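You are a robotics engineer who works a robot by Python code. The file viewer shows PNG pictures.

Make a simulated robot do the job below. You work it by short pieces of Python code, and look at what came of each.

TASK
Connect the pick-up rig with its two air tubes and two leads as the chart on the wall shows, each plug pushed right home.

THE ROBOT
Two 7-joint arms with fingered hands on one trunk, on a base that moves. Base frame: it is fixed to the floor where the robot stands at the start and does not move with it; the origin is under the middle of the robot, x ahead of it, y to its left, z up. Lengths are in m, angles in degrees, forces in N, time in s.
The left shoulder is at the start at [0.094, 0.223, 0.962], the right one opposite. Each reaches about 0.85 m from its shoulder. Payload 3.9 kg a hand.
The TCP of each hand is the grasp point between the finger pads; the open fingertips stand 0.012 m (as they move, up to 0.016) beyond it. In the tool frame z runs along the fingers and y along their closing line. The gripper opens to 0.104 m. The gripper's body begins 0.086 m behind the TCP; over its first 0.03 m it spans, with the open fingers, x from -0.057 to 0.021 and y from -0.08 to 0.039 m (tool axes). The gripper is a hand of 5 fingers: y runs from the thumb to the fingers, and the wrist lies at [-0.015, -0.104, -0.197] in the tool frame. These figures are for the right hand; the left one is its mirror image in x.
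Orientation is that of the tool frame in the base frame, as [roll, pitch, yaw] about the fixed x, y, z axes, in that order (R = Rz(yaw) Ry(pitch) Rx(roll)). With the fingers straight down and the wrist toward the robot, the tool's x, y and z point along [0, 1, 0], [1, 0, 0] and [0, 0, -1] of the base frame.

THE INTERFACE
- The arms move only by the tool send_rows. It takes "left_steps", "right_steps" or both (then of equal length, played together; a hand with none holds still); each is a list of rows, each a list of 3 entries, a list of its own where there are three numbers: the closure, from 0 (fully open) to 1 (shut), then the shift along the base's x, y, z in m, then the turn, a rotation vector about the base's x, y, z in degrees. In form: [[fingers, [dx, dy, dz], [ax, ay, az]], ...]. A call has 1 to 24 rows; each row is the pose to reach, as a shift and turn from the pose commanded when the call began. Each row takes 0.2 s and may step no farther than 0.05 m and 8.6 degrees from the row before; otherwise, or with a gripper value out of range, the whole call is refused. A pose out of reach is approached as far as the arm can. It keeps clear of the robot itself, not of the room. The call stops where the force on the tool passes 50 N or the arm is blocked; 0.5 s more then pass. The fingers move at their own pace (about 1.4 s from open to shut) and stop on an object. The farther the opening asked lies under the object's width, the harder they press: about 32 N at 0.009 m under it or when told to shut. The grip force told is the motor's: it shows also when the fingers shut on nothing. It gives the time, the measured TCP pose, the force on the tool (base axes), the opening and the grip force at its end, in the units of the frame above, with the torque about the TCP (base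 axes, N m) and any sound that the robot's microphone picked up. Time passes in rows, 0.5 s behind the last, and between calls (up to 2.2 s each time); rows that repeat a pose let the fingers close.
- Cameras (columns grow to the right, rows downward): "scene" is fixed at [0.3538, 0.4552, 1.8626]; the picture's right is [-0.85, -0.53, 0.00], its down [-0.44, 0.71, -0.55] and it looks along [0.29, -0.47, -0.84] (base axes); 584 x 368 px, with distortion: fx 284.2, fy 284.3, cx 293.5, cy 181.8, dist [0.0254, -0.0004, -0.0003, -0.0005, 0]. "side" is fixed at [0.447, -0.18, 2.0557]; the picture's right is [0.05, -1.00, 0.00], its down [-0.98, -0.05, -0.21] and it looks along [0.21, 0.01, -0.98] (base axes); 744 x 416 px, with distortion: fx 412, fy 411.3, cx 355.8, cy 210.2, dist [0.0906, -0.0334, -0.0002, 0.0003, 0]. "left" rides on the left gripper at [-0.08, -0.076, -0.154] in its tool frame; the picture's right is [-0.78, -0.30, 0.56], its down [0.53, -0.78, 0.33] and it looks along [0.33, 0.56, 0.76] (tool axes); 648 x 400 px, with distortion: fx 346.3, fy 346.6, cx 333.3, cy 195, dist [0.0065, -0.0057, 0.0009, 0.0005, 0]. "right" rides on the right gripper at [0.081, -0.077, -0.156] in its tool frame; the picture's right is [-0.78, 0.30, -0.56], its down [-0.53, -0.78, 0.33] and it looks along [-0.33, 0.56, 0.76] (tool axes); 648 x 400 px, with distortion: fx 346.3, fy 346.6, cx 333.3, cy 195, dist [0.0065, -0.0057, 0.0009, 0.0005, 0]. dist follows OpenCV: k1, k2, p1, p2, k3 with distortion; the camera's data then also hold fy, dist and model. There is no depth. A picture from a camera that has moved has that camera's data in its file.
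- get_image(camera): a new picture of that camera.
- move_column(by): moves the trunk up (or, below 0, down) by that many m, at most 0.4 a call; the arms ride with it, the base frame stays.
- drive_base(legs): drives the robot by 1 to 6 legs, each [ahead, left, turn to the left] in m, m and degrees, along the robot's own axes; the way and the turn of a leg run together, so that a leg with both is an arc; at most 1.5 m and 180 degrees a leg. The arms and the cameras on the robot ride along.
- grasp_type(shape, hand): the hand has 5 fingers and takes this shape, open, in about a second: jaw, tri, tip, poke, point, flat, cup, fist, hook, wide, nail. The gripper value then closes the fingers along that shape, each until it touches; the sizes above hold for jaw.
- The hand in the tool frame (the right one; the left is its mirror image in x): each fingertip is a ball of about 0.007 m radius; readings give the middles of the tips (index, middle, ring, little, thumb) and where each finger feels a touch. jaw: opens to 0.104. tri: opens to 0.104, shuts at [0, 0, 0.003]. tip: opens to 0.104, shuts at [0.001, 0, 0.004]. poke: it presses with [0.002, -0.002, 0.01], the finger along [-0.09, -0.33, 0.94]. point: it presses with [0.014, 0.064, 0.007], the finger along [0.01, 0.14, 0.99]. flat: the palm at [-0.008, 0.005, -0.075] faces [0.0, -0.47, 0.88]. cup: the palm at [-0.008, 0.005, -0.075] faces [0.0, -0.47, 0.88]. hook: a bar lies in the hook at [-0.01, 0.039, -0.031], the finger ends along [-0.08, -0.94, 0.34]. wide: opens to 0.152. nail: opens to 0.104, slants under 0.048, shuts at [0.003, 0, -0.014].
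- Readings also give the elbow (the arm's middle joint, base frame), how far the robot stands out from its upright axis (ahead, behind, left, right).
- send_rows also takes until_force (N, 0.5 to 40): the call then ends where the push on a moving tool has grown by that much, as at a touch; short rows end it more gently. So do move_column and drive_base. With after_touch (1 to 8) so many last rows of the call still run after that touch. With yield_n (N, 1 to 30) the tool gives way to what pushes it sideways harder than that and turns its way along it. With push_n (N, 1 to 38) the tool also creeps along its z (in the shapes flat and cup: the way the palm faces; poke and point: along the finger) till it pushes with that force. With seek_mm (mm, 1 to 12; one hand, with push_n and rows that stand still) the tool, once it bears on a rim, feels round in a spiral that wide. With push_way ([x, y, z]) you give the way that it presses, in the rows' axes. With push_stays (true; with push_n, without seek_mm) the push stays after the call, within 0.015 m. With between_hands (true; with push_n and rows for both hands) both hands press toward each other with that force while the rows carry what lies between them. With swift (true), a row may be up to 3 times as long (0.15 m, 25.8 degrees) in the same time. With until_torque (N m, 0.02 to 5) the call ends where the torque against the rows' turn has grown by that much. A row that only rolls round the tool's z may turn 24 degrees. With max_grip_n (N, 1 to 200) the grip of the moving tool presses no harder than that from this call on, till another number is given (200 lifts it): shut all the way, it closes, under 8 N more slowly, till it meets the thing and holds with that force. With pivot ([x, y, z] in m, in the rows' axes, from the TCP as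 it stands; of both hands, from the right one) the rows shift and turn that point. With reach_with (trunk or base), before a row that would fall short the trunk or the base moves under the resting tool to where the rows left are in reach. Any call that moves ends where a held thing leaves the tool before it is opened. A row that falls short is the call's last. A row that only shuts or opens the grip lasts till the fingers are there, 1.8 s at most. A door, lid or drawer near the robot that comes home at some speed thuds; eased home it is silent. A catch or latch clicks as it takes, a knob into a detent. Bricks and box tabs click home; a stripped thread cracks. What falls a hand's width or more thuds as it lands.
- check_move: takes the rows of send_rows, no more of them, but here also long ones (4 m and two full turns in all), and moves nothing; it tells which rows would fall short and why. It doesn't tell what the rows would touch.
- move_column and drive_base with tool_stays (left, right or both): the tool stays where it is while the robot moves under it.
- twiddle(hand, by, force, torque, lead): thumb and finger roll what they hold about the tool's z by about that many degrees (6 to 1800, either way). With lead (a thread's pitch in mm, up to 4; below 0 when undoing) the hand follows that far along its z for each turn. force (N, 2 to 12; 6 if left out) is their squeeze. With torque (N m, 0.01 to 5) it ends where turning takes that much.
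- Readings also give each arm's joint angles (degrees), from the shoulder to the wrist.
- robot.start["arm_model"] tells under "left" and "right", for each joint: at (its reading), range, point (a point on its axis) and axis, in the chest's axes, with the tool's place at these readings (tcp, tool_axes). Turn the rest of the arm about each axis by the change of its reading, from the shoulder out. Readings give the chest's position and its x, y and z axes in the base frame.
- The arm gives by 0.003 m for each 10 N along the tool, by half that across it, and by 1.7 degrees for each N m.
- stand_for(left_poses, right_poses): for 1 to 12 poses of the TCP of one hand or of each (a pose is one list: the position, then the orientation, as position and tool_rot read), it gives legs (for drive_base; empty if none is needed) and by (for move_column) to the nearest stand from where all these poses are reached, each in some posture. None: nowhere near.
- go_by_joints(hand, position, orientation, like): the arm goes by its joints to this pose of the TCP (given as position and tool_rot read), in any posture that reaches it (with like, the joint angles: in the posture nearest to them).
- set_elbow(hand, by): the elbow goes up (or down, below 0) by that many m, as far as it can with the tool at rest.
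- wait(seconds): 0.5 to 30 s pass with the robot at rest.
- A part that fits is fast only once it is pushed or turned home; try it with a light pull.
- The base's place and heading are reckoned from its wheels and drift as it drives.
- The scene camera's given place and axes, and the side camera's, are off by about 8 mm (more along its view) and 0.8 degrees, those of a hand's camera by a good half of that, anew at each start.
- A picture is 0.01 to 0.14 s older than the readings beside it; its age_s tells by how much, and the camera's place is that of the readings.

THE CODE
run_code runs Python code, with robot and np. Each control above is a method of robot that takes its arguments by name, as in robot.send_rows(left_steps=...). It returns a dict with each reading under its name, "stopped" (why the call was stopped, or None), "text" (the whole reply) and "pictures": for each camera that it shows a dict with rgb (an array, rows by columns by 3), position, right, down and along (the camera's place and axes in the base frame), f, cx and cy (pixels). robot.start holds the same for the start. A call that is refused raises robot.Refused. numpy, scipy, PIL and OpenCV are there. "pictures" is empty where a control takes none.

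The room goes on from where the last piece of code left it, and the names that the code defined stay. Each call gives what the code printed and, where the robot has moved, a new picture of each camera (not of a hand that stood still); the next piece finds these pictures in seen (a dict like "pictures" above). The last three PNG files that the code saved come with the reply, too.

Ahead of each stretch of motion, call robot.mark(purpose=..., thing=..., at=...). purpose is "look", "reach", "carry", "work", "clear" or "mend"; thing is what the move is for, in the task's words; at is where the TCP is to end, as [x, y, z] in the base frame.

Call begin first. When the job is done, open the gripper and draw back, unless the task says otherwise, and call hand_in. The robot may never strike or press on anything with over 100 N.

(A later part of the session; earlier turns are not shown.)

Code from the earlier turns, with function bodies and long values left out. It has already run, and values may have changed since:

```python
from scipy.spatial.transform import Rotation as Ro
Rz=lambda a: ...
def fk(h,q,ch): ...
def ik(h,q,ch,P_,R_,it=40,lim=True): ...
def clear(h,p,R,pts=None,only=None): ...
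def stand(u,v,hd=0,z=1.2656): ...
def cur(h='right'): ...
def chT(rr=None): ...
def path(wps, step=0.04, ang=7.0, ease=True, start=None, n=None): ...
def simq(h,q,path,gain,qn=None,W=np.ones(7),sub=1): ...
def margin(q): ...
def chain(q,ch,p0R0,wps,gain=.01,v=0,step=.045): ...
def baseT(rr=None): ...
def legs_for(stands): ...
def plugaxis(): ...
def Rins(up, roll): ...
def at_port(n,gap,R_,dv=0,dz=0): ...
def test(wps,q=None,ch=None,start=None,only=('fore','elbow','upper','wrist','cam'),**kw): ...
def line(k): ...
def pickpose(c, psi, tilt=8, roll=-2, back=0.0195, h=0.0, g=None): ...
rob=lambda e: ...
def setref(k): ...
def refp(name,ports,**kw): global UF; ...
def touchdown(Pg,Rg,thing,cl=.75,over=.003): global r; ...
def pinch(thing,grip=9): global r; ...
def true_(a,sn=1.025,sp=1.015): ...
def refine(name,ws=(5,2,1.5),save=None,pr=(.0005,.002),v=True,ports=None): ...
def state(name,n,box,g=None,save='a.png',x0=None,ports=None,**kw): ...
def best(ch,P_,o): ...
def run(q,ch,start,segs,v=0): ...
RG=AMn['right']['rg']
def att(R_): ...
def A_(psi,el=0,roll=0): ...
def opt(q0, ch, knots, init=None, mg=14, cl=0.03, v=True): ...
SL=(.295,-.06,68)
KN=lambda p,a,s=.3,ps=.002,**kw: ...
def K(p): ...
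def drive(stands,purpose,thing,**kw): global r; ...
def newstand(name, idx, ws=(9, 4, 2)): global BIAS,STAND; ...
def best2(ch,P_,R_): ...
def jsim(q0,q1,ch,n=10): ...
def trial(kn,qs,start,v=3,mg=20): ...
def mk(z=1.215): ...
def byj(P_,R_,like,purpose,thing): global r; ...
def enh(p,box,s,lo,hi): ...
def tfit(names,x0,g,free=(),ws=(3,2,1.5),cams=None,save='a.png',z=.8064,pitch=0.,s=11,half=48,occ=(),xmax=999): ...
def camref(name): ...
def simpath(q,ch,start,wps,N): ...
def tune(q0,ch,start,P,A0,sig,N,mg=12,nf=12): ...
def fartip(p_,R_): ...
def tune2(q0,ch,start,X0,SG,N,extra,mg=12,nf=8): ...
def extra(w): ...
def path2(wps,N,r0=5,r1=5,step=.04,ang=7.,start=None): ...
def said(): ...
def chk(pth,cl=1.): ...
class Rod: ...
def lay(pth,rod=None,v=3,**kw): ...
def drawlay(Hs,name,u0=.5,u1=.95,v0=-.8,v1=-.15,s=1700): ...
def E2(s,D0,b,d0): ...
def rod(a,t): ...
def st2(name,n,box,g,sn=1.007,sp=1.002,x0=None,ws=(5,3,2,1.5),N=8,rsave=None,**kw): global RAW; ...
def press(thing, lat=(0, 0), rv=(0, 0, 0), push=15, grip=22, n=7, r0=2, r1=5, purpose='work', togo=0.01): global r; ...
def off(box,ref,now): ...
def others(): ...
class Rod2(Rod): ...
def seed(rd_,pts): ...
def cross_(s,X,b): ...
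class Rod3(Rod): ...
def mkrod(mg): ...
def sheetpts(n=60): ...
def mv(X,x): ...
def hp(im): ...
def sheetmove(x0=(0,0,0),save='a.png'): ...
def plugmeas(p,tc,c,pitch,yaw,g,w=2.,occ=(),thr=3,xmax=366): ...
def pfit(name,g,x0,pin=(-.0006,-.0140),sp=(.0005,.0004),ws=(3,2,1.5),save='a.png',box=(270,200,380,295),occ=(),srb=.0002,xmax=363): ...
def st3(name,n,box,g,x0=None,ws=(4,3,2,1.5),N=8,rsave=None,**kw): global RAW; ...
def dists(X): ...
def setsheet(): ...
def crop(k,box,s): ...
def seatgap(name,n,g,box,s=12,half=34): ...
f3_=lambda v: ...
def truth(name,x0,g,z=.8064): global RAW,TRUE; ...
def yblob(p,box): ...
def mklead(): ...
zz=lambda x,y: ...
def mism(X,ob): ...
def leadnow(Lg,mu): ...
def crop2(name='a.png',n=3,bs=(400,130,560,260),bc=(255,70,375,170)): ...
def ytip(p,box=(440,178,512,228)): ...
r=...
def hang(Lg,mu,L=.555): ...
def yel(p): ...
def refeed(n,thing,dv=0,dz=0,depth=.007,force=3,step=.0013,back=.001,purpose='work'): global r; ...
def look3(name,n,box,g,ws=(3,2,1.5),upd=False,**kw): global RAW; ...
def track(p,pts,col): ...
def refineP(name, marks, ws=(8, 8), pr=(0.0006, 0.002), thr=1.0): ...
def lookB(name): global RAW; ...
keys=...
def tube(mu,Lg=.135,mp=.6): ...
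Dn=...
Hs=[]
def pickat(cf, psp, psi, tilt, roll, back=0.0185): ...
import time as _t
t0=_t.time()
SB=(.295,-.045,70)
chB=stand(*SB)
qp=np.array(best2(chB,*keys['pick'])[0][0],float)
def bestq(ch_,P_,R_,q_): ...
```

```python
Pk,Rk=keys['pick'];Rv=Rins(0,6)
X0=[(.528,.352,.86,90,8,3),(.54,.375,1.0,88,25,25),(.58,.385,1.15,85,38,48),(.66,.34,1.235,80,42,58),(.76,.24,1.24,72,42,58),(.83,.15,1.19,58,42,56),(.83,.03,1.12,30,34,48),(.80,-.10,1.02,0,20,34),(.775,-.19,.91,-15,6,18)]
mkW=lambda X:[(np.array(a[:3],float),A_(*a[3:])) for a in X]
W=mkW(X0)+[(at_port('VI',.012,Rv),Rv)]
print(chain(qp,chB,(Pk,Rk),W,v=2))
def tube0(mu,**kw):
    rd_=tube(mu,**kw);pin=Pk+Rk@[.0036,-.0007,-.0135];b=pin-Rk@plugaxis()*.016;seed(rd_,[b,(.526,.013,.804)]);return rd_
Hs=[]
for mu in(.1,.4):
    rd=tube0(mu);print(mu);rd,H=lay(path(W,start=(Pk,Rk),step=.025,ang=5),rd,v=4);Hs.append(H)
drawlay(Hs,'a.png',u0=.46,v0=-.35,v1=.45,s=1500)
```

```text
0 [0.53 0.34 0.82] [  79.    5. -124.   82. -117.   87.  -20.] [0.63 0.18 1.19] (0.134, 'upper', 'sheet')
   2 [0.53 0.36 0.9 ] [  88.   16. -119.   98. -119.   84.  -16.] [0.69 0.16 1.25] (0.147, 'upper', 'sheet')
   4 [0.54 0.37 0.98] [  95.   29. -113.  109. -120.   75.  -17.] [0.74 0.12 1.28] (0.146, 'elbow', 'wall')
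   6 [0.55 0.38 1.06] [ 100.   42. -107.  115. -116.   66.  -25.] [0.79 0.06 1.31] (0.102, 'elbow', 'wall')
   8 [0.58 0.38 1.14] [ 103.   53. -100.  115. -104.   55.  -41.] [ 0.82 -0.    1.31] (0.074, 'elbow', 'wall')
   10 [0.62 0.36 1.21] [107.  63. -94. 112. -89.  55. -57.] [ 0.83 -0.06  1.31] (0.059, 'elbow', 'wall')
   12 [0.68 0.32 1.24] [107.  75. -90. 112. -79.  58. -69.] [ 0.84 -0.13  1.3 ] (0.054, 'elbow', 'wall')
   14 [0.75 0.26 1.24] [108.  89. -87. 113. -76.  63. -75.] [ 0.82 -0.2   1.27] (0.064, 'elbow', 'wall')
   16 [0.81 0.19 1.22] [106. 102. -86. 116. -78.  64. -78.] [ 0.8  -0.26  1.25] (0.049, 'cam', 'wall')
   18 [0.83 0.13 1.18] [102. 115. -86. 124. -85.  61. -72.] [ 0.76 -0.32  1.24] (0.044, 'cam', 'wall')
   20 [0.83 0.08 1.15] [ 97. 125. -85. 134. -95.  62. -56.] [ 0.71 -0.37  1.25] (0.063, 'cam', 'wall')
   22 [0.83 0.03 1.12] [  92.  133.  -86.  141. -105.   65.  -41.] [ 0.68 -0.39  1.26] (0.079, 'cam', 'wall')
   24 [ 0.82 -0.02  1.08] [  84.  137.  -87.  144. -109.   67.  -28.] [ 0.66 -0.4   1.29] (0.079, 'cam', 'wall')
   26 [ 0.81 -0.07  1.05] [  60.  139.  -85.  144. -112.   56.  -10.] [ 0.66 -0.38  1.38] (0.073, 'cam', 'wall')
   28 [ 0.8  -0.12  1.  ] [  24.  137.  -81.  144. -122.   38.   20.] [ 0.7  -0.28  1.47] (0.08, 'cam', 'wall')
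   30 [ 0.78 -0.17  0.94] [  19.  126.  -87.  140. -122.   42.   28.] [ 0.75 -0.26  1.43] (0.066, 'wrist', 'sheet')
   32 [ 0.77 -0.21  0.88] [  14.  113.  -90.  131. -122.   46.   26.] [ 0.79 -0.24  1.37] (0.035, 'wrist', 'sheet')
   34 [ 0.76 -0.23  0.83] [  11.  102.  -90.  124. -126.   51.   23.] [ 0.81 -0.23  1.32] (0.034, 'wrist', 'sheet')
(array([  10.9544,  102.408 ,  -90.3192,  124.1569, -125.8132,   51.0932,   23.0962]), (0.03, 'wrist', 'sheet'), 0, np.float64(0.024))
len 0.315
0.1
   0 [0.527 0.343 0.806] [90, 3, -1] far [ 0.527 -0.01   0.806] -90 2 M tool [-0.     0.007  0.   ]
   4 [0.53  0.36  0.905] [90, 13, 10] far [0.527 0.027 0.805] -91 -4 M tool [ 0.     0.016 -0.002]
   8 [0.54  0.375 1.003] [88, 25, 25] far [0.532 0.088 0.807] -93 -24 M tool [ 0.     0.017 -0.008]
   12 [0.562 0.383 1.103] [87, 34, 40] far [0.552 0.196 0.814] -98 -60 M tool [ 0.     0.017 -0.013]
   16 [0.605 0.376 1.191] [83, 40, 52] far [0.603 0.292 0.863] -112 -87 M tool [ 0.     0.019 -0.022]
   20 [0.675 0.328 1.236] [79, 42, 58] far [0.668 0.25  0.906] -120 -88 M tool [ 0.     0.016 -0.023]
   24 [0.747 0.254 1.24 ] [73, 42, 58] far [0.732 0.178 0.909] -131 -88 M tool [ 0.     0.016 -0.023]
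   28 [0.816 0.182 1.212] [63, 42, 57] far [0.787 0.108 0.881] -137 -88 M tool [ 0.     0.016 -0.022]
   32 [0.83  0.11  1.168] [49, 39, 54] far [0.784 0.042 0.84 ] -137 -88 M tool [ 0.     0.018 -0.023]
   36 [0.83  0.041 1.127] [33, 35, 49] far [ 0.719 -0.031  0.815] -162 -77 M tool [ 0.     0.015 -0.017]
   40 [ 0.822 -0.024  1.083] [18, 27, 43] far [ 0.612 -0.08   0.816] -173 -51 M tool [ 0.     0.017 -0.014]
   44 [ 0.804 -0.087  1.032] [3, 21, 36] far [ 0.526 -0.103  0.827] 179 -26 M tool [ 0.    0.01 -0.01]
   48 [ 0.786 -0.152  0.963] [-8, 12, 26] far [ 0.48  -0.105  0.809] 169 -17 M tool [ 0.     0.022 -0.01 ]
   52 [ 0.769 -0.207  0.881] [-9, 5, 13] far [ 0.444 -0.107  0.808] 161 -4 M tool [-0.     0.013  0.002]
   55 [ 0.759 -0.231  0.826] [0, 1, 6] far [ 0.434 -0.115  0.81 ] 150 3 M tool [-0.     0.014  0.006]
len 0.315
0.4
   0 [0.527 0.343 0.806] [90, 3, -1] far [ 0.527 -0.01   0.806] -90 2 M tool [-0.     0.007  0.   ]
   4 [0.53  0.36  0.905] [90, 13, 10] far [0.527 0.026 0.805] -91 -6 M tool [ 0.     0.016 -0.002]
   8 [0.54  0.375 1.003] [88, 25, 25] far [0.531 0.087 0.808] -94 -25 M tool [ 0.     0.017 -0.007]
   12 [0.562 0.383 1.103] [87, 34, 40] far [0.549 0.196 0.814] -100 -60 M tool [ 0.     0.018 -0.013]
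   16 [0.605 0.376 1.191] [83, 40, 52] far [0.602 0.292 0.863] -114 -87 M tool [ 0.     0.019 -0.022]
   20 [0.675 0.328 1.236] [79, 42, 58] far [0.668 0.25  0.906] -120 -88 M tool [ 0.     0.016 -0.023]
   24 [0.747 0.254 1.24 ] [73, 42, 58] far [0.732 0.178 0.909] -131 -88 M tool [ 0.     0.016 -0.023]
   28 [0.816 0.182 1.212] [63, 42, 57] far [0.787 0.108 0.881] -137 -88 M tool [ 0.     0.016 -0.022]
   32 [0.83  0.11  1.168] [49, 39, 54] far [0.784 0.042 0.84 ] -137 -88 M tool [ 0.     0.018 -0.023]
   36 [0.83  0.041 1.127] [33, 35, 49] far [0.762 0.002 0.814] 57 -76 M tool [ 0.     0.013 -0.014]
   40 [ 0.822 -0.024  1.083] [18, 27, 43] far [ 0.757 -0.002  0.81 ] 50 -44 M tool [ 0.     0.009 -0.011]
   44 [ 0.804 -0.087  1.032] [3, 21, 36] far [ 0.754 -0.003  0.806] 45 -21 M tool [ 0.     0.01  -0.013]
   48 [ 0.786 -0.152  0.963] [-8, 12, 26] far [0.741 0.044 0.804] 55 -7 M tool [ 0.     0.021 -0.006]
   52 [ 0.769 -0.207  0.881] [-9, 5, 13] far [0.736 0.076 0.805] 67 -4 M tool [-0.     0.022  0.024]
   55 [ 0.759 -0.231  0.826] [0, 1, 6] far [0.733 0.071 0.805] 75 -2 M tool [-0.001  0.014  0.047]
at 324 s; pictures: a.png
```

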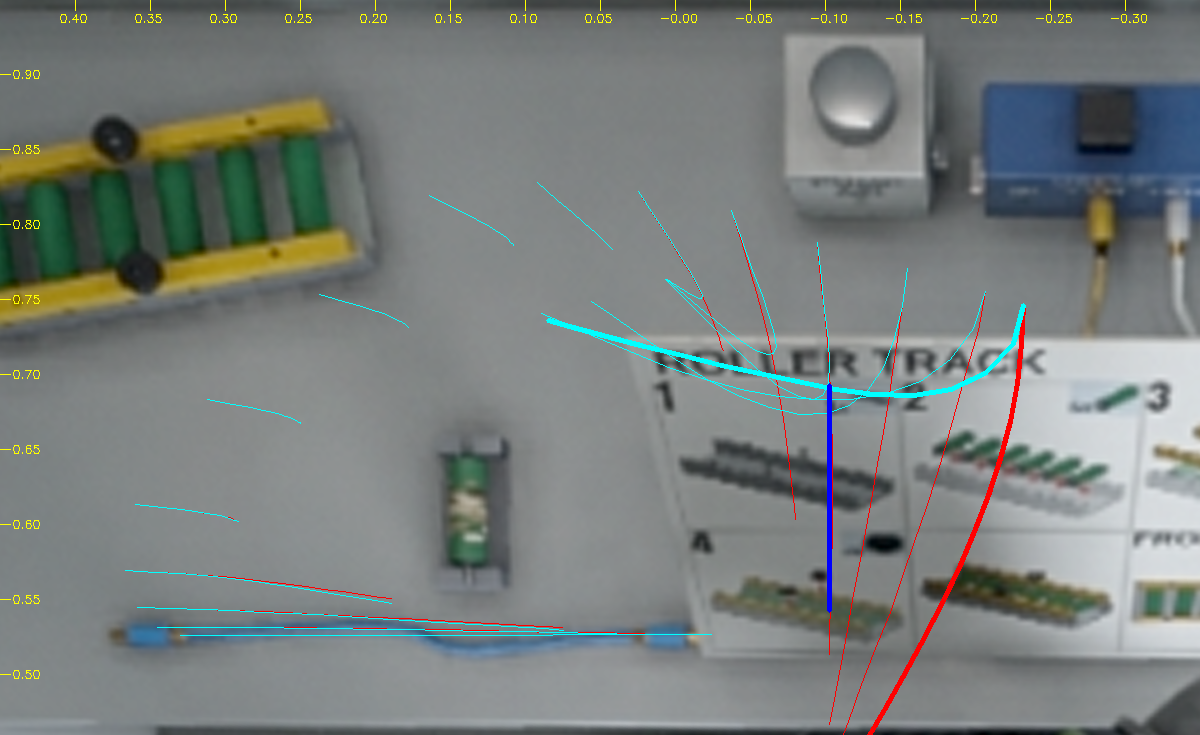

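```python
t0=_t.time()
def feas(ch_,P_,R_):
    b=best2(ch_,P_,R_);b=[x for x in b if x[1][0]>.02 and x[0][0]>0]
    return max(b,key=lambda x:x[2]) if b else None
for S_ in (SB,(.295,-.10,66),(.26,-.08,66)):
    ch_=stand(*S_);print(S_,'pick',feas(ch_,*keys['pick']),'tr',feas(ch_,*pickat((.68,.068),94,65,1,-1.5)),'VI',feas(ch_,*keys['VI']))
    for P_,el in(((.82,.06,1.17),25),((.81,-.05,1.08),20),((.79,-.14,.98),10)):
        for psi in(-50,-25,0):
            o=[(ro,feas(ch_,P_,A_(psi,el,ro))) for ro in(20,40,60)];o=[(ro,x[2],x[0],x[3]) for ro,x in o if x];print('  ',P_,el,psi,max(o,key=lambda x:x[1]) if o else None)
print(_t.time()-t0)
```

```text
(0.295, -0.045, 70) pick ([76, 3, -125, 76, -117, 87, -21], (0.128, 'cam', 'table'), 22, [0.62, 0.19, 1.17]) tr ([73, 46, -137, 122, -133, 90, 12], (0.028, 'fore', 'sheet'), 10, [0.8, 0.02, 1.18]) VI ([56, 107, -126, 122, -125, 61, 11], (0.045, 'wrist', 'sheet'), 21, [0.78, -0.29, 1.3])
   (0.82, 0.06, 1.17) 25 -50 None
   (0.82, 0.06, 1.17) 25 -25 (40, 9, [14, 116, -5, 135, -85, 95, 44], [0.78, -0.23, 1.41])
   (0.82, 0.06, 1.17) 25 0 (20, 14, [3, 130, -3, 130, -77, 89, 19], [0.75, -0.19, 1.48])
   (0.81, -0.05, 1.08) 20 -50 (20, 15, [29, 111, -38, 129, -76, 99, 59], [0.79, -0.25, 1.36])
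   (0.81, -0.05, 1.08) 20 -25 (20, 6, [56, 108, -58, 138, -89, 107, 39], [0.78, -0.28, 1.32])
   (0.81, -0.05, 1.08) 20 0 None
   (0.79, -0.14, 0.98) 10 -50 (20, 10, [53, 123, -86, 134, -91, 76, 44], [0.73, -0.33, 1.36])
   (0.79, -0.14, 0.98) 10 -25 (20, 5, [32, 127, -78, 139, -99, 62, 28], [0.73, -0.29, 1.42])
   (0.79, -0.14, 0.98) 10 0 (60, 7, [39, 140, -115, 132, 28, 6, -159], [0.67, -0.34, 1.45])
(0.295, -0.1, 66) pick ([61, -3, -100, 55, -139, 93, -44], (0.072, 'upper', 'sheet'), 20, [0.58, 0.1, 1.11]) tr ([84, 30, -144, 112, -120, 80, 9], (0.03, 'fore', 'sheet'), 3, [0.76, 0.02, 1.22]) VI ([67, 97, -125, 122, -119, 72, 12], (0.045, 'wrist', 'sheet'), 22, [0.79, -0.34, 1.26])
   (0.82, 0.06, 1.17) 25 -50 (60, 13, [142, 66, -134, 131, -99, 102, 76], [0.81, -0.21, 1.37])
   (0.82, 0.06, 1.17) 25 -25 (40, 10, [143, 69, -131, 125, -90, 105, 47], [0.81, -0.22, 1.36])
   (0.82, 0.06, 1.17) 25 0 (40, 12, [150, 81, -133, 130, -98, 103, 18], [0.82, -0.27, 1.32])
   (0.81, -0.05, 1.08) 20 -50 (40, 8, [6, 100, -8, 136, -94, 100, 70], [0.8, -0.3, 1.32])
   (0.81, -0.05, 1.08) 20 -25 None
   (0.81, -0.05, 1.08) 20 0 (20, 7, [11, 104, -15, 137, -95, 101, 22], [0.8, -0.31, 1.34])
   (0.79, -0.14, 0.98) 10 -50 (20, 14, [55, 106, -77, 130, -89, 87, 53], [0.77, -0.36, 1.31])
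   (0.79, -0.14, 0.98) 10 -25 (20, 8, [52, 108, -76, 136, -98, 86, 33], [0.77, -0.37, 1.32])
   (0.79, -0.14, 0.98) 10 0 (60, 7, [34, 131, -99, 137, -150, 6, 29], [0.69, -0.39, 1.43])
(0.26, -0.08, 66) pick ([75, -2, -126, 64, -116, 81, -33], (0.128, 'cam', 'table'), 21, [0.57, 0.14, 1.17]) tr None VI ([70, 101, -126, 116, -117, 71, 3], (0.045, 'wrist', 'sheet'), 21, [0.75, -0.34, 1.27])
   (0.82, 0.06, 1.17) 25 -50 (60, 10, [144, 75, -134, 130, -105, 105, 67], [0.78, -0.23, 1.34])
   (0.82, 0.06, 1.17) 25 -25 (40, 8, [151, 74, -139, 123, -94, 106, 39], [0.78, -0.23, 1.35])
   (0.82, 0.06, 1.17) 25 0 (40, 17, [9, 118, -6, 127, -90, 78, 12], [0.73, -0.28, 1.42])
   (0.81, -0.05, 1.08) 20 -50 (40, 11, [55, 99, -55, 133, -98, 103, 60], [0.76, -0.31, 1.29])
   (0.81, -0.05, 1.08) 20 -25 (40, 6, [74, 107, -74, 138, -105, 96, 32], [0.73, -0.36, 1.29])
   (0.81, -0.05, 1.08) 20 0 (20, 11, [44, 102, -46, 133, -100, 104, 12], [0.75, -0.32, 1.32])
   (0.79, -0.14, 0.98) 10 -50 (20, 19, [57, 109, -80, 125, -89, 86, 44], [0.73, -0.35, 1.32])
   (0.79, -0.14, 0.98) 10 -25 (20, 14, [53, 111, -79, 130, -98, 83, 24], [0.72, -0.36, 1.33])
   (0.79, -0.14, 0.98) 10 0 (60, 15, [28, 131, -96, 129, 31, 3, -151], [0.67, -0.35, 1.44])
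13.208690881729126
at 324 s; pictures: none, as the robot has not moved
```

```python
X0=[(.528,.352,.86,90,8,3),(.54,.378,1.0,85,24,20),(.58,.39,1.15,70,36,40),(.67,.35,1.23,48,36,50),(.76,.24,1.225,22,30,48),(.82,.12,1.19,-8,27,40),(.825,.02,1.14,-34,24,30),(.81,-.06,1.07,-48,18,20),(.79,-.145,.97,-46,10,18),(.772,-.205,.88,-26,4,12)]
W=mkW(X0)+[(at_port('VI',.012,Rv),Rv)]
print(chain(qp,chB,(Pk,Rk),W,v=2))
```

```text
   0 [0.53 0.34 0.82] [  79.    5. -124.   82. -117.   87.  -20.] [0.63 0.18 1.19] (0.134, 'upper', 'sheet')
   2 [0.53 0.36 0.9 ] [  89.   15. -119.   98. -118.   85.  -15.] [0.68 0.17 1.25] (0.149, 'upper', 'sheet')
   4 [0.54 0.38 0.99] [  96.   27. -112.  109. -119.   80.  -13.] [0.73 0.13 1.29] (0.155, 'elbow', 'wall')
   6 [0.55 0.39 1.08] [ 103.   37. -106.  115. -116.   77.  -13.] [0.77 0.08 1.32] (0.119, 'elbow', 'wall')
   8 [0.58 0.39 1.16] [ 107.   46.  -99.  117. -112.   74.  -14.] [0.8  0.03 1.33] (0.092, 'elbow', 'wall')
   10 [0.65 0.36 1.22] [ 113.   56.  -94.  118. -105.   79.  -13.] [ 0.82 -0.02  1.34] (0.073, 'elbow', 'wall')
   12 [0.71 0.31 1.23] [ 115.   64.  -93.  121. -104.   86.   -5.] [ 0.83 -0.07  1.33] (0.061, 'elbow', 'wall')
   14 [0.76 0.25 1.23] [ 117.   73.  -92.  126. -101.   97.    3.] [ 0.83 -0.12  1.32] (0.056, 'elbow', 'wall')
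   16 [0.79 0.19 1.22] [ 117.   78.  -91.  128. -100.  107.   12.] [ 0.83 -0.15  1.31] (0.056, 'elbow', 'wall')
   18 [0.82 0.14 1.2 ] [119.  82. -95. 130. -99. 115.  23.] [ 0.83 -0.17  1.3 ] (0.058, 'elbow', 'wall')
   20 [0.82 0.09 1.18] [ 165.   82. -146.  131.  -92.  115.   37.] [ 0.82 -0.19  1.32] (0.067, 'elbow', 'wall')
   22 [0.82 0.04 1.15] [ 158.   79. -147.  129.  -86.  115.   53.] [ 0.82 -0.18  1.32] (0.065, 'elbow', 'wall')
   24 [ 0.82 -0.02  1.11] [ 150.   85. -147.  128.  -84.  115.   65.] [ 0.83 -0.19  1.29] (0.063, 'elbow', 'wall')
   26 [ 0.81 -0.08  1.05] [ 71. 110. -78. 132. -85. 105.  53.] [ 0.77 -0.3   1.3 ] (0.078, 'cam', 'wall')
   28 [ 0.79 -0.14  0.98] [ 66. 120. -92. 134. -93.  86.  42.] [ 0.74 -0.34  1.32] (0.076, 'cam', 'wall')
   30 [ 0.78 -0.19  0.91] [  60.  120. -108.  130. -104.   71.   27.] [ 0.74 -0.34  1.33] (0.069, 'cam', 'wall')
   32 [ 0.77 -0.22  0.86] [  56.  114. -118.  126. -113.   62.   19.] [ 0.76 -0.31  1.32] (0.049, 'wrist', 'sheet')
   34 [ 0.76 -0.23  0.83] [  51.  107. -123.  124. -124.   59.   16.] [ 0.79 -0.28  1.31] (0.036, 'wrist', 'sheet')
   35 [ 0.76 -0.23  0.83] [  50.  105. -123.  124. -126.   59.   16.] [ 0.79 -0.28  1.3 ] (0.034, 'wrist', 'sheet')
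(array([  50.1682,  105.2929, -122.5004,  124.1683, -126.1928,   59.4533,   15.7012]), (0.034, 'wrist', 'sheet'), 0, np.float64(0.054))
at 324 s; pictures: none, as the robot has not moved
```

```python
t0=_t.time()
X0=[(.528,.352,.86,90,8,3),(.54,.378,1.0,85,24,20),(.58,.39,1.15,70,34,42),(.67,.35,1.23,48,32,58),(.76,.24,1.22,22,26,64),(.82,.12,1.18,-8,20,64),(.825,.02,1.12,-34,16,52),(.81,-.06,1.05,-46,12,34),(.79,-.145,.96,-44,8,20),(.772,-.205,.88,-26,4,12),(*at_port('VI',.012,Rv),*att(Rv))]
SG=[(0,)*6,(.01,.01,0,10,6,15),(.01,.02,.01,15,8,25),(.02,.02,.01,15,10,25),(.02,.02,.01,15,10,30),(.015,.02,.01,12,10,30),(.015,.015,.01,8,10,30),(.015,.01,.01,6,8,20),(.01,.01,.01,6,6,12),(0,0,0,5,3,5),(0,)*6]
def extra(w):
    o=[]
    for i in(3,4):
        ft,m_=fartip(*w[i]);o.append(max(0,.885-ft[2])/.005)
    return o
Wt=tune2(qp,chB,(Pk,Rk),X0,SG,[1,3,3,3,3,3,3,3,2,2,2],extra,mg=11,nf=10);print(_t.time()-t0)
print(chain(qp,chB,(Pk,Rk),Wt,v=2))
```

```text
[0.528 0.352 0.86 ] [90.  8.  3.] [0.528 0.228 0.548] 0.044
   [0.539 0.379 1.   ] [82. 21. 18.] [0.529 0.269 0.673] 0.038
   [0.58  0.391 1.15 ] [65. 33. 37.] [0.547 0.301 0.809] 0.032
   [0.668 0.348 1.23 ] [40. 33. 55.] [0.604 0.279 0.886] 0.032
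   [0.759 0.242 1.221] [16. 24. 61.] [0.662 0.2   0.885] 0.036
   [0.822 0.125 1.18 ] [-8. 14. 56.] [0.705 0.129 0.855] 0.041
   [0.833 0.023 1.118] [-31.   6.  43.] [0.72  0.079 0.805] 0.045
   [ 0.819 -0.06   1.046] [-44.   7.  29.] [0.724 0.022 0.734] 0.045
   [ 0.791 -0.144  0.958] [-43.   8.  16.] [ 0.697 -0.063  0.645] 0.044
   [ 0.772 -0.205  0.88 ] [-26.   5.  10.] [ 0.657 -0.151  0.571] 0.045
   [ 0.759 -0.231  0.826] [0. 1. 6.] [ 0.628 -0.232  0.522] 0.047
65.92928671836853
   0 [0.53 0.34 0.82] [  79.    5. -124.   82. -117.   87.  -20.] [0.63 0.18 1.19] (0.134, 'upper', 'sheet')
   2 [0.53 0.36 0.9 ] [  89.   14. -118.   97. -117.   86.  -15.] [0.68 0.17 1.25] (0.149, 'upper', 'sheet')
   4 [0.54 0.38 0.99] [  96.   24. -112.  106. -116.   84.  -12.] [0.72 0.14 1.29] (0.162, 'upper', 'sheet')
   6 [0.55 0.39 1.08] [ 103.   33. -105.  112. -113.   82.  -10.] [0.76 0.1  1.32] (0.134, 'elbow', 'wall')
   8 [0.58 0.39 1.16] [ 107.   42.  -99.  115. -110.   80.   -8.] [0.78 0.05 1.34] (0.105, 'elbow', 'wall')
   10 [0.64 0.36 1.22] [ 111.   54.  -93.  118. -105.   81.   -5.] [ 0.81 -0.02  1.34] (0.075, 'elbow', 'wall')
   12 [0.71 0.31 1.23] [ 112.   68.  -90.  123. -103.   83.    0.] [ 0.83 -0.09  1.32] (0.057, 'elbow', 'wall')
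   14 [0.76 0.24 1.22] [112.  82. -88. 128. -99.  87.   5.] [ 0.83 -0.16  1.29] (0.057, 'elbow', 'wall')
   16 [0.8  0.17 1.2 ] [112.  92. -86. 130. -97.  93.  11.] [ 0.82 -0.21  1.27] (0.069, 'elbow', 'wall')
   18 [0.82 0.11 1.17] [109. 100. -85. 133. -95.  99.  20.] [ 0.8  -0.25  1.26] (0.068, 'cam', 'wall')
   20 [0.83 0.06 1.14] [106. 105. -85. 133. -91. 103.  28.] [ 0.79 -0.28  1.25] (0.061, 'cam', 'wall')
   22 [0.83 0.   1.1 ] [101. 111. -87. 133. -90. 104.  35.] [ 0.77 -0.31  1.25] (0.058, 'cam', 'wall')
   24 [ 0.82 -0.06  1.04] [ 94. 117. -93. 133. -91. 102.  40.] [ 0.75 -0.34  1.26] (0.062, 'cam', 'wall')
   26 [ 0.8  -0.12  0.98] [  86.  122. -103.  133.  -96.   96.   35.] [ 0.73 -0.36  1.27] (0.064, 'cam', 'wall')
   28 [ 0.78 -0.18  0.91] [  79.  123. -117.  130. -106.   84.   25.] [ 0.72 -0.36  1.29] (0.065, 'cam', 'wall')
   30 [ 0.77 -0.22  0.86] [  74.  118. -129.  126. -116.   73.   16.] [ 0.74 -0.34  1.29] (0.048, 'wrist', 'sheet')
   32 [ 0.76 -0.23  0.83] [  70.  111. -136.  124. -126.   67.   11.] [ 0.76 -0.32  1.29] (0.035, 'wrist', 'sheet')
   33 [ 0.76 -0.23  0.83] [  69.  110. -136.  124. -127.   66.   10.] [ 0.77 -0.31  1.29] (0.034, 'wrist', 'sheet')
(array([  69.096 ,  110.0274, -136.0132,  124.1939, -127.3856,   65.8397,   10.3444]), (0.034, 'wrist', 'sheet'), 11, np.float64(0.0))
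at 324 s; pictures: none, as the robot has not moved
```

```python
Hs=[]
for mu in(.08,.2,.5):
    rd=tube0(mu);print(mu);rd,H=lay(path(Wt+[(at_port('VI',-.014,Rv),Rv)],start=(Pk,Rk),step=.025,ang=5),rd,v=4);Hs.append(H)
drawlay(Hs,'a.png',u0=.46,v0=-.35,v1=.45,s=1500)
```

```text
len 0.315
0.08
   0 [0.527 0.343 0.806] [90, 3, -1] far [ 0.527 -0.011  0.806] -90 2 M tool [-0.     0.007  0.   ]
   4 [0.53  0.361 0.904] [88, 12, 7] far [0.526 0.028 0.805] -90 -4 M tool [ 0.     0.017 -0.003]
   8 [0.54  0.379 1.001] [82, 22, 18] far [0.522 0.092 0.808] -92 -25 M tool [ 0.     0.019 -0.007]
   12 [0.561 0.389 1.101] [72, 30, 29] far [0.521 0.207 0.814] -101 -62 M tool [ 0.     0.021 -0.012]
   16 [0.605 0.384 1.186] [56, 34, 43] far [0.559 0.302 0.865] -130 -87 M tool [ 0.     0.023 -0.021]
   20 [0.679 0.339 1.229] [37, 32, 56] far [0.61  0.276 0.907] -153 -87 M tool [ 0.     0.019 -0.026]
   24 [0.745 0.262 1.223] [20, 26, 60] far [0.653 0.219 0.907] -172 -86 M tool [ 0.001  0.018 -0.03 ]
   28 [0.8   0.179 1.203] [3, 19, 59] far [0.689 0.163 0.894] 175 -86 M tool [ 0.001  0.021 -0.033]
   32 [0.826 0.1   1.167] [-13, 12, 54] far [0.709 0.118 0.866] 162 -85 M tool [ 0.001  0.025 -0.033]
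   36 [0.833 0.032 1.124] [-29, 6, 45] far [0.72  0.084 0.831] 148 -85 M tool [ 0.001  0.032 -0.031]
   40 [ 0.823 -0.042  1.062] [-41, 6, 32] far [0.662 0.106 0.814] 131 -59 M tool [ 0.     0.027 -0.015]
   44 [ 0.803 -0.112  0.994] [-43, 8, 21] far [0.636 0.119 0.808] 116 -30 M tool [ 0.     0.025 -0.006]
   48 [ 0.781 -0.178  0.917] [-34, 7, 13] far [0.61  0.092 0.805] 109 -10 M tool [-0.     0.022  0.003]
   52 [ 0.766 -0.219  0.853] [-17, 4, 8] far [0.616 0.081 0.805] 113 -5 M tool [-0.001  0.014  0.038]
   56 [ 0.77  -0.231  0.826] [0, 1, 6] far [0.68  0.074 0.805] 94 -2 M tool [-0.001  0.012  0.047]
   57 [ 0.785 -0.231  0.826] [0, 1, 6] far [0.68  0.068 0.805] 94 -1 M tool [-0.001  0.014  0.041]
len 0.315
0.2
   0 [0.527 0.343 0.806] [90, 3, -1] far [ 0.527 -0.011  0.806] -90 2 M tool [-0.     0.007  0.   ]
   4 [0.53  0.361 0.904] [88, 12, 7] far [0.527 0.027 0.805] -90 -5 M tool [ 0.     0.017 -0.003]
   8 [0.54  0.379 1.001] [82, 22, 18] far [0.525 0.091 0.808] -91 -26 M tool [ 0.     0.019 -0.007]
   12 [0.561 0.389 1.101] [72, 30, 29] far [0.526 0.205 0.814] -98 -62 M tool [ 0.     0.021 -0.013]
   16 [0.605 0.384 1.186] [56, 34, 43] far [0.559 0.302 0.865] -131 -87 M tool [ 0.     0.023 -0.021]
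   20 [0.679 0.339 1.229] [37, 32, 56] far [0.61  0.276 0.907] -153 -87 M tool [ 0.     0.019 -0.026]
   24 [0.745 0.262 1.223] [20, 26, 60] far [0.653 0.219 0.907] -172 -86 M tool [ 0.001  0.018 -0.03 ]
   28 [0.8   0.179 1.203] [3, 19, 59] far [0.689 0.163 0.894] 175 -86 M tool [ 0.001  0.021 -0.033]
   32 [0.826 0.1   1.167] [-13, 12, 54] far [0.709 0.118 0.866] 162 -85 M tool [ 0.001  0.025 -0.033]
   36 [0.833 0.032 1.124] [-29, 6, 45] far [0.72  0.084 0.831] 148 -85 M tool [ 0.001  0.032 -0.031]
   40 [ 0.823 -0.042  1.062] [-41, 6, 32] far [0.67  0.11  0.814] 124 -60 M tool [ 0.     0.025 -0.014]
   44 [ 0.803 -0.112  0.994] [-43, 8, 21] far [0.651 0.126 0.808] 110 -29 M tool [ 0.     0.025 -0.006]
   48 [ 0.781 -0.178  0.917] [-34, 7, 13] far [0.645 0.106 0.805] 100 -10 M tool [-0.     0.023  0.006]
   52 [ 0.766 -0.219  0.853] [-17, 4, 8] far [0.64  0.088 0.805] 105 -3 M tool [-0.001  0.016  0.037]
   56 [ 0.77  -0.231  0.826] [0, 1, 6] far [0.659 0.072 0.805] 103 -2 M tool [-0.001  0.013  0.05 ]
   57 [ 0.785 -0.231  0.826] [0, 1, 6] far [0.661 0.067 0.805] 101 -1 M tool [-0.001  0.014  0.044]
len 0.315
0.5
   0 [0.527 0.343 0.806] [90, 3, -1] far [ 0.527 -0.011  0.806] -90 2 M tool [-0.     0.007  0.   ]
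   4 [0.53  0.361 0.904] [88, 12, 7] far [0.527 0.026 0.805] -90 -7 M tool [ 0.     0.016 -0.003]
   8 [0.54  0.379 1.001] [82, 22, 18] far [0.527 0.09  0.808] -91 -27 M tool [ 0.     0.019 -0.008]
   12 [0.561 0.389 1.101] [72, 30, 29] far [0.529 0.204 0.815] -96 -62 M tool [ 0.     0.021 -0.014]
   16 [0.605 0.384 1.186] [56, 34, 43] far [0.559 0.302 0.865] -131 -87 M tool [ 0.     0.023 -0.021]
   20 [0.679 0.339 1.229] [37, 32, 56] far [0.61  0.276 0.907] -153 -87 M tool [ 0.     0.019 -0.026]
   24 [0.745 0.262 1.223] [20, 26, 60] far [0.653 0.219 0.907] -172 -86 M tool [ 0.001  0.018 -0.03 ]
   28 [0.8   0.179 1.203] [3, 19, 59] far [0.689 0.163 0.894] 175 -86 M tool [ 0.001  0.021 -0.033]
   32 [0.826 0.1   1.167] [-13, 12, 54] far [0.709 0.118 0.866] 162 -85 M tool [ 0.001  0.025 -0.033]
   36 [0.833 0.032 1.124] [-29, 6, 45] far [0.72  0.084 0.831] 148 -85 M tool [ 0.001  0.032 -0.031]
   40 [ 0.823 -0.042  1.062] [-41, 6, 32] far [0.71  0.079 0.814] 28 -76 M tool [ 0.     0.013 -0.011]
   44 [ 0.803 -0.112  0.994] [-43, 8, 21] far [0.706 0.073 0.806] 53 -25 M tool [ 0.     0.009 -0.021]
   48 [ 0.781 -0.178  0.917] [-34, 7, 13] far [0.703 0.108 0.805] 79 -6 M tool [-0.     0.023  0.003]
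   52 [ 0.766 -0.219  0.853] [-17, 4, 8] far [0.697 0.092 0.805] 85 -1 M tool [-0.001  0.021  0.033]
   56 [ 0.77  -0.231  0.826] [0, 1, 6] far [0.696 0.075 0.805] 89 -1 M tool [-0.001  0.016  0.049]
   57 [ 0.785 -0.231  0.826] [0, 1, 6] far [0.695 0.069 0.806] 88 0 M tool [-0.001  0.017  0.043]
at 324 s; pictures: a.png
```

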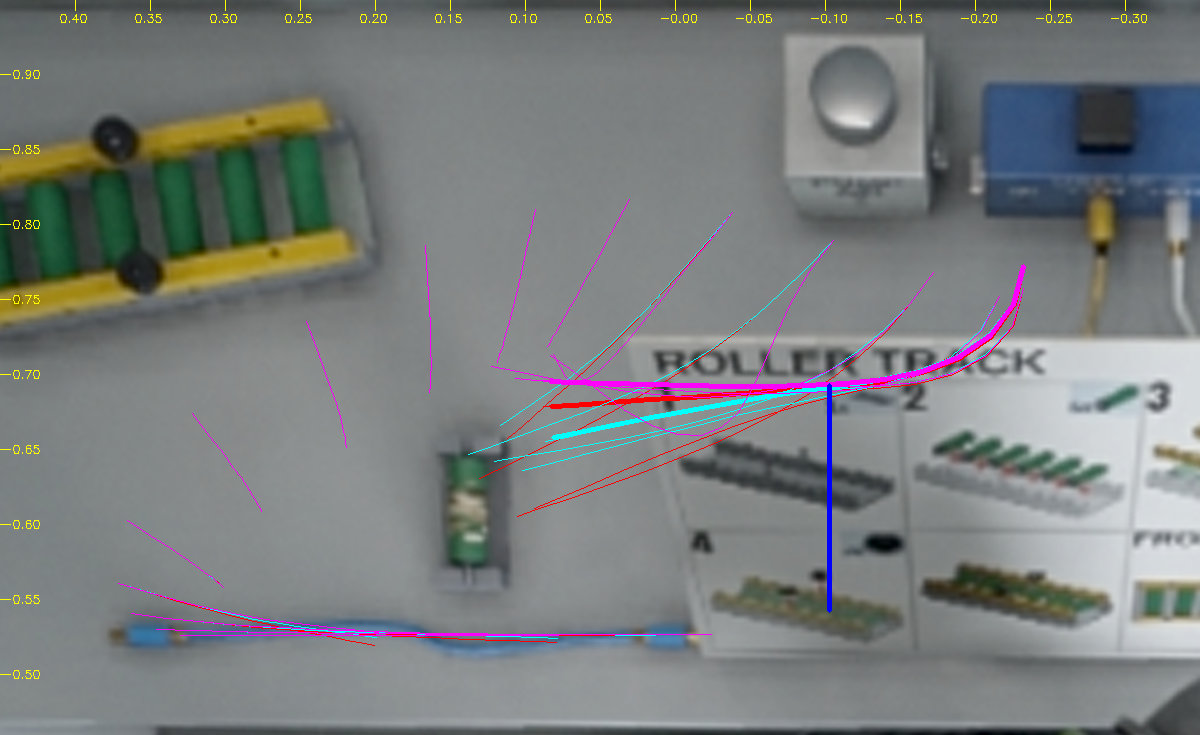

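```python
st=cur();q0=np.array(r['right_joint angles'],float);ch=chT()
for TR in (((.748,-.27,1.12),A_(45,6,42)),((.74,-.33,1.125),A_(42,6,42))):
    W=[(st[0]+[-.002,0,.022],st[1]),((.772,-.60,.90),A_(0,3,12)),((.762,-.50,1.03),A_(15,4,26)),(np.array(TR[0]),TR[1])]
    o=chain(q0,ch,st,W,v=3);print(o);q=o[0];b0=np.array(baseT())
    for t in np.linspace(0,1,5):
        ch_=stand(*(b0+(np.array(SB)-b0)*t));p,R,pts,_=fk('right',q,ch_);print('   ',p.round(3),att(R),pts[3].round(2),clear('right',p,R,pts))
    Ph=Pk+[0,0,.018];W2=[((.64,.25,1.0),A_(80,4,22)),(Ph+[.012,-.008,.05],A_(89,2,2)),(Ph,Rk)]
    print(chain(q,chB,(p,R),W2,v=3))
print(legs_for([SB]))
```

```text
0 [ 0.78 -0.61  0.85] [  35.  110. -101.  109. -119.   48.  -20.] [ 0.66 -0.63  1.34] (0.058, 'cam', 'wall')
   3 [ 0.77 -0.56  0.97] [  34.  131.  -88.  127. -107.   46.  -39.] [ 0.58 -0.63  1.43] (0.085, 'cam', 'wall')
   6 [ 0.76 -0.46  1.05] [ 36. 140. -69. 134. -82.  51. -62.] [ 0.54 -0.62  1.46] (0.092, 'cam', 'wall')
   9 [ 0.75 -0.34  1.11] [ 34. 131. -45. 134. -68.  61. -68.] [ 0.59 -0.62  1.44] (0.093, 'cam', 'wall')
   11 [ 0.75 -0.27  1.12] [ 26. 120. -28. 131. -67.  66. -65.] [ 0.65 -0.61  1.41] (0.093, 'cam', 'wall')
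(array([ 25.6558, 119.9072, -28.2045, 131.1752, -66.7956,  65.958 , -64.9839]), (0.058, 'cam', 'wall'), 7, np.float64(0.0))
    [ 0.746 -0.266  1.12 ] [45, 6, 42] [ 0.65 -0.6   1.41] (0.085, 'hand', 'sheet')
    [ 0.747 -0.177  1.12 ] [51, 6, 42] [ 0.68 -0.52  1.41] (0.09, 'hand', 'sheet')
    [ 0.744 -0.087  1.12 ] [57, 6, 42] [ 0.71 -0.44  1.41] (0.092, 'hand', 'sheet')
    [0.736 0.001 1.12 ] [63, 6, 42] [ 0.74 -0.35  1.41] (0.09, 'hand', 'sheet')
    [0.723 0.089 1.12 ] [68, 6, 42] [ 0.76 -0.26  1.41] (0.096, 'hand', 'sheet')
   0 [0.72 0.11 1.11] [ 17. 116. -19. 131. -72.  67. -59.] [ 0.78 -0.23  1.4 ] (0.108, 'elbow', 'wall')
   3 [0.67 0.21 1.04] [-38. 134.  22. 126. -84.  57. -37.] [ 0.78 -0.04  1.44] (0.11, 'elbow', 'wall')
   6 [0.61 0.28 0.96] [-66. 147.  44. 116. -98.  69. -23.] [0.76 0.08 1.37] (0.134, 'elbow', 'wall')
   9 [0.54 0.33 0.87] [ -66.  147.   40.  119. -109.   64.  -22.] [0.76 0.08 1.37] (0.133, 'elbow', 'wall')
   11 [0.53 0.34 0.81] [ -66.  147.   34.  125. -120.   60.  -13.] [0.76 0.08 1.37] (0.132, 'elbow', 'wall')
(array([ -66.    ,  147.    ,   34.0696,  124.6771, -120.2101,   60.0546,  -12.6743]), (0.085, 'elbow', 'wall'), 0, np.float64(0.217))
   0 [ 0.78 -0.61  0.85] [  35.  110. -101.  109. -119.   48.  -20.] [ 0.66 -0.63  1.34] (0.057, 'cam', 'wall')
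   3 [ 0.77 -0.56  0.97] [  34.  131.  -88.  127. -107.   46.  -38.] [ 0.59 -0.63  1.43] (0.084, 'cam', 'wall')
   6 [ 0.76 -0.47  1.06] [ 36. 141. -70. 134. -81.  50. -64.] [ 0.54 -0.62  1.46] (0.093, 'cam', 'wall')
   9 [ 0.74 -0.35  1.12] [ 38. 134. -49. 134. -63.  61. -76.] [ 0.57 -0.63  1.44] (0.1, 'cam', 'wall')
   10 [ 0.74 -0.33  1.12] [ 37. 131. -45. 133. -62.  62. -76.] [ 0.58 -0.63  1.44] (0.101, 'cam', 'wall')
(array([ 37.3337, 131.3254, -44.8251, 133.3662, -61.971 ,  62.3666, -76.0439]), (0.057, 'cam', 'wall'), 6, np.float64(0.0))
    [ 0.739 -0.326  1.125] [42, 6, 42] [ 0.58 -0.62  1.44] (0.08, 'hand', 'sheet')
    [ 0.746 -0.237  1.125] [48, 6, 42] [ 0.62 -0.55  1.44] (0.09, 'hand', 'sheet')
    [ 0.748 -0.148  1.125] [54, 6, 42] [ 0.65 -0.47  1.44] (0.096, 'cam', 'wall')
    [ 0.746 -0.058  1.125] [60, 6, 42] [ 0.68 -0.39  1.44] (0.099, 'hand', 'sheet')
    [0.739 0.031 1.125] [65, 6, 42] [ 0.71 -0.31  1.44] (0.098, 'hand', 'sheet')
   0 [0.73 0.05 1.12] [ 31. 127. -38. 134. -66.  62. -69.] [ 0.73 -0.28  1.44] (0.123, 'cam', 'wall')
   3 [0.69 0.17 1.06] [-24. 124.  14. 130. -83.  61. -41.] [ 0.79 -0.11  1.43] (0.096, 'elbow', 'wall')
   6 [0.64 0.26 0.99] [-55. 147.  33. 118. -90.  59. -27.] [0.75 0.05 1.42] (0.14, 'elbow', 'wall')
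   9 [0.56 0.32 0.9 ] [ -66.  147.   42.  118. -105.   65.  -22.] [0.76 0.08 1.37] (0.133, 'elbow', 'wall')
   12 [0.53 0.34 0.81] [ -66.  147.   34.  125. -120.   60.  -13.] [0.76 0.08 1.37] (0.132, 'elbow', 'wall')
(array([ -66.    ,  147.    ,   34.0553,  124.6973, -120.2464,   60.0625,  -12.6371]), (0.093, 'elbow', 'wall'), 0, np.float64(0.217))
[[0.14900811925930751, 0.09725734888690728, 23.102242319288194]]
at 324 s; pictures: none, as the robot has not moved
```

```python
W=[(st[0]+[-.002,0,.022],st[1]),((.772,-.60,.90),A_(0,3,12)),((.762,-.50,1.03),A_(15,4,26)),((.745,-.36,1.115),A_(38,6,40))]
o=chain(q0,ch,st,W);print(o);q=o[0]
p,R,pts,_=fk('right',q,chB);print(p.round(3),att(R))
for h in(.018,.06):
    q1=simq('right',qp,[(chB,Pk+[0,0,h],Rk)],0);print(h,q1.round(0));jsim(q,q1,chB,10)
```

```text
(array([ 39.1819, 135.3289, -51.4076, 133.9621, -64.2541,  59.6869, -76.6072]), (0.057, 'cam', 'wall'), 6, np.float64(0.0))
[0.756 0.005 1.115] [61, 6, 40]
0.018 [  78.    4. -124.   79. -116.   88.  -21.]
   [0.756 0.005 1.115] [61, 6, 40] [ 0.69 -0.32  1.45] (0.097, 'cam', 'wall') (0.097, 'cam', 'wall')
   [0.762 0.027 1.068] [58, 2, 46] [ 0.74 -0.3   1.39] (0.067, 'cam', 'wall') (0.067, 'cam', 'wall')
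   [0.754 0.054 1.015] [57, -3, 50] [ 0.78 -0.28  1.33] (0.057, 'cam', 'wall') (0.057, 'cam', 'wall')
   [0.733 0.084 0.961] [58, -9, 51] [ 0.81 -0.23  1.28] (0.068, 'cam', 'wall') (0.068, 'cam', 'wall')
   [0.702 0.115 0.911] [61, -14, 50] [ 0.83 -0.17  1.23] (0.06, 'elbow', 'wall') (0.06, 'elbow', 'wall')
   [0.666 0.144 0.867] [65, -17, 46] [ 0.83 -0.11  1.2 ] (0.059, 'elbow', 'wall') (0.037, 'hand', 'cradle')
   [0.631 0.173 0.831] [69, -19, 39] [ 0.81 -0.04  1.17] (0.075, 'elbow', 'wall') (-0.008, 'hand', 'cradle')
   [0.6   0.203 0.806] [73, -18, 31] [0.78 0.03 1.16] (0.072, 'upper', 'sheet') (-0.009, 'hand', 'cradle')
   [0.575 0.24  0.791] [77, -14, 21] [0.74 0.1  1.16] (0.075, 'upper', 'sheet') (-0.004, 'hand', 'table')
   [0.553 0.285 0.792] [83, -7, 10] [0.69 0.15 1.17] (0.101, 'upper', 'sheet') (0.005, 'hand', 'table')
   [0.527 0.34  0.811] [90, 2, -2] [0.62 0.19 1.19] (0.134, 'upper', 'sheet') (0.027, 'hand', 'table')
0.06 [  83.    6. -122.   85. -113.   92.  -21.]
   [0.756 0.005 1.115] [61, 6, 40] [ 0.69 -0.32  1.45] (0.097, 'cam', 'wall') (0.097, 'cam', 'wall')
   [0.758 0.027 1.071] [58, 2, 46] [ 0.74 -0.31  1.39] (0.071, 'cam', 'wall') (0.071, 'cam', 'wall')
   [0.748 0.055 1.022] [58, -3, 50] [ 0.78 -0.28  1.33] (0.064, 'cam', 'wall') (0.064, 'cam', 'wall')
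   [0.725 0.087 0.974] [60, -8, 52] [ 0.81 -0.23  1.28] (0.075, 'elbow', 'wall') (0.075, 'elbow', 'wall')
   [0.694 0.119 0.93 ] [63, -13, 51] [ 0.83 -0.18  1.24] (0.06, 'elbow', 'wall') (0.06, 'elbow', 'wall')
   [0.659 0.151 0.893] [67, -16, 47] [ 0.83 -0.11  1.2 ] (0.058, 'elbow', 'wall') (0.053, 'hand', 'cradle')
   [0.624 0.181 0.863] [71, -18, 41] [ 0.82 -0.04  1.18] (0.071, 'elbow', 'wall') (0.019, 'hand', 'cradle')
   [0.594 0.212 0.842] [75, -17, 32] [0.79 0.03 1.18] (0.085, 'upper', 'sheet') (0.022, 'hand', 'cradle')
   [0.57  0.248 0.831] [79, -13, 22] [0.75 0.1  1.18] (0.089, 'upper', 'sheet') (0.035, 'hand', 'table')
   [0.549 0.29  0.834] [84, -7, 11] [0.7  0.15 1.19] (0.114, 'upper', 'sheet') (0.046, 'hand', 'table')
   [0.527 0.34  0.853] [90, 2, -1] [0.63 0.19 1.21] (0.144, 'upper', 'sheet') (0.069, 'hand', 'table')
at 324 s; pictures: none, as the robot has not moved
```

```python
for TR in (((.765,-.26,1.03),A_(25,5,30)),((.76,-.25,1.05),A_(35,4,30)),((.765,-.24,1.0),A_(25,3,22))):
    W=[(st[0]+[-.002,0,.022],st[1]),((.774,-.595,.89),A_(-2,2,9)),((.775,-.43,.945),A_(5,2,12)),(np.array(TR[0]),TR[1])]
    o=chain(q0,ch,st,W,v=4);print(o);test(W);q=o[0];b0=np.array(baseT())
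    for t in np.linspace(0,1,4):
        ch_=stand(*(b0+(np.array(SB)-b0)*t));p,R,pts,_=fk('right',q,ch_);print('   ',p.round(3),att(R),pts[3].round(2),clear('right',p,R,pts))
    Ph=Pk+[0,0,.018];W2=[((.65,.25,.95),A_(72,4,14)),(Ph+[.012,-.008,.04],A_(88,2,1)),(Ph,Rk)]
    print(chain(q,chB,(p,R),W2,v=3))
```

```text
0 [ 0.78 -0.61  0.85] [  35.  109. -101.  109. -119.   48.  -20.] [ 0.66 -0.63  1.34] (0.057, 'cam', 'wall')
   4 [ 0.77 -0.48  0.93] [  37.  110.  -79.  130. -114.   74.  -15.] [ 0.66 -0.62  1.34] (0.065, 'wrist', 'sheet')
   8 [ 0.77 -0.31  1.  ] [  45.   98.  -59.  135. -104.   88.  -20.] [ 0.7  -0.6   1.29] (0.085, 'cam', 'wall')
   10 [ 0.76 -0.26  1.03] [  49.   91.  -53.  135. -100.   91.  -24.] [ 0.72 -0.58  1.27] (0.09, 'cam', 'wall')
(array([ 49.0031,  91.3949, -53.0002, 134.8682, -99.5664,  91.059 , -23.9671]), (0.057, 'cam', 'wall'), 9, np.float64(0.0))
   rows 12 q [  49.   91.  -53.  135. -100.   91.  -24.] el [ 0.72 -0.58  1.27] (0.057, 'cam', 'wall') (0.008, 'hand', 'ctl') miss 0.000
    [ 0.763 -0.256  1.03 ] [25, 5, 30] [ 0.72 -0.58  1.27] (0.061, 'hand', 'sheet')
    [ 0.762 -0.135  1.03 ] [33, 5, 30] [ 0.76 -0.46  1.27] (0.066, 'hand', 'sheet')
    [ 0.753 -0.014  1.03 ] [41, 5, 30] [ 0.8  -0.34  1.27] (0.06, 'hand', 'sheet')
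    [0.735 0.105 1.03 ] [48, 5, 30] [ 0.82 -0.21  1.27] (0.067, 'elbow', 'wall')
   0 [0.73 0.13 1.02] [  49.   83.  -52.  133. -104.   97.  -23.] [ 0.83 -0.18  1.24] (0.06, 'elbow', 'wall')
   3 [0.67 0.23 0.96] [  54.   50.  -64.  119. -124.  114.  -30.] [ 0.8  -0.02  1.14] (0.065, 'upper', 'sheet')
   6 [0.58 0.31 0.89] [  59.   26.  -81.  100. -137.  114.  -33.] [0.72 0.09 1.11] (0.044, 'upper', 'sheet')
   9 [0.53 0.34 0.81] [  57.   11.  -93.   79. -145.  106.  -36.] [0.64 0.13 1.09] (0.062, 'upper', 'sheet')
(array([  56.9585,   10.7634,  -93.0974,   79.3375, -145.0384,  106.1926,  -36.4513]), (0.044, 'upper', 'sheet'), 0, np.float64(0.0))
   0 [ 0.78 -0.61  0.85] [  35.  109. -101.  109. -119.   48.  -19.] [ 0.66 -0.63  1.34] (0.057, 'cam', 'wall')
   4 [ 0.77 -0.49  0.93] [  37.  111.  -80.  129. -115.   72.  -15.] [ 0.66 -0.63  1.35] (0.063, 'wrist', 'sheet')
   8 [ 0.77 -0.33  0.99] [  44.  100.  -60.  135. -105.   88.  -24.] [ 0.7  -0.61  1.3 ] (0.084, 'cam', 'wall')
   11 [ 0.76 -0.25  1.05] [ 51.  89. -49. 134. -97.  95. -34.] [ 0.73 -0.58  1.26] (0.097, 'cam', 'wall')
(array([ 50.7048,  89.2687, -49.2538, 133.9643, -96.5242,  95.1509, -33.9115]), (0.057, 'cam', 'wall'), 9, np.float64(0.0))
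   rows 13 q [ 50.  89. -49. 134. -97.  95. -34.] el [ 0.73 -0.58  1.26] (0.057, 'cam', 'wall') (0.008, 'hand', 'ctl') miss 0.000
    [ 0.758 -0.246  1.05 ] [35, 4, 30] [ 0.73 -0.57  1.26] (0.062, 'hand', 'sheet')
    [ 0.756 -0.126  1.05 ] [43, 4, 30] [ 0.77 -0.45  1.26] (0.067, 'hand', 'sheet')
    [ 0.745 -0.006  1.05 ] [51, 4, 30] [ 0.8  -0.33  1.26] (0.059, 'hand', 'sheet')
    [0.726 0.112 1.05 ] [58, 4, 30] [ 0.82 -0.2   1.26] (0.065, 'elbow', 'wall')
   0 [0.72 0.13 1.04] [  50.   82.  -49.  132. -101.  100.  -32.] [ 0.83 -0.17  1.24] (0.058, 'elbow', 'wall')
   3 [0.66 0.23 0.97] [  54.   50.  -63.  119. -125.  115.  -31.] [ 0.8  -0.02  1.14] (0.064, 'upper', 'sheet')
   6 [0.58 0.31 0.89] [  59.   26.  -81.  100. -137.  114.  -34.] [0.72 0.09 1.11] (0.043, 'upper', 'sheet')
   9 [0.53 0.34 0.81] [  57.   11.  -93.   79. -145.  106.  -37.] [0.64 0.13 1.09] (0.061, 'upper', 'sheet')
(array([  56.6995,   10.7763,  -92.7215,   79.3375, -145.4152,  106.3493,  -36.6864]), (0.043, 'upper', 'sheet'), 0, np.float64(0.0))
   0 [ 0.78 -0.61  0.85] [  35.  109. -101.  109. -119.   48.  -20.] [ 0.66 -0.63  1.34] (0.057, 'cam', 'wall')
   4 [ 0.77 -0.47  0.93] [  37.  110.  -78.  130. -114.   74.  -15.] [ 0.66 -0.62  1.34] (0.067, 'wrist', 'sheet')
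   8 [ 0.77 -0.3   0.98] [  44.   88.  -58.  133. -108.   98.  -16.] [ 0.73 -0.57  1.25] (0.087, 'cam', 'wall')
   10 [ 0.76 -0.24  1.  ] [  49.   77.  -55.  131. -107.  105.  -18.] [ 0.75 -0.53  1.22] (0.095, 'cam', 'wall')
(array([  48.6947,   77.4427,  -54.8935,  131.2312, -107.2137,  104.9238,  -17.9269]), (0.057, 'cam', 'wall'), 10, np.float64(0.0))
   rows 13 q [  48.   77.  -54.  131. -107.  105.  -18.] el [ 0.75 -0.53  1.22] (0.057, 'cam', 'wall') (0.007, 'hand', 'ctl') miss 0.000
    [ 0.763 -0.236  1.   ] [25, 3, 22] [ 0.75 -0.53  1.22] (0.053, 'hand', 'sheet')
    [ 0.76  -0.115  1.   ] [33, 3, 22] [ 0.79 -0.41  1.22] (0.055, 'hand', 'sheet')
    [0.747 0.005 1.   ] [41, 3, 22] [ 0.81 -0.28  1.22] (0.05, 'hand', 'sheet')
    [0.727 0.124 1.   ] [48, 3, 22] [ 0.83 -0.15  1.22] (0.058, 'elbow', 'wall')
   0 [0.72 0.14 1.  ] [  50.   71.  -56.  129. -110.  109.  -19.] [ 0.83 -0.12  1.2 ] (0.06, 'elbow', 'wall')
   3 [0.66 0.24 0.95] [  56.   47.  -67.  116. -126.  115.  -30.] [0.79 0.   1.14] (0.061, 'upper', 'sheet')
   6 [0.57 0.31 0.89] [  60.   25.  -83.   98. -137.  114.  -33.] [0.71 0.1  1.11] (0.047, 'upper', 'sheet')
   9 [0.53 0.34 0.81] [  57.   11.  -94.   79. -145.  106.  -36.] [0.64 0.13 1.09] (0.063, 'upper', 'sheet')
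(array([  57.276 ,   10.7453,  -93.5584,   79.3374, -144.5776,  105.9983,  -36.1647]), (0.045, 'upper', 'sheet'), 0, np.float64(0.0))
at 324 s; pictures: none, as the robot has not moved
```

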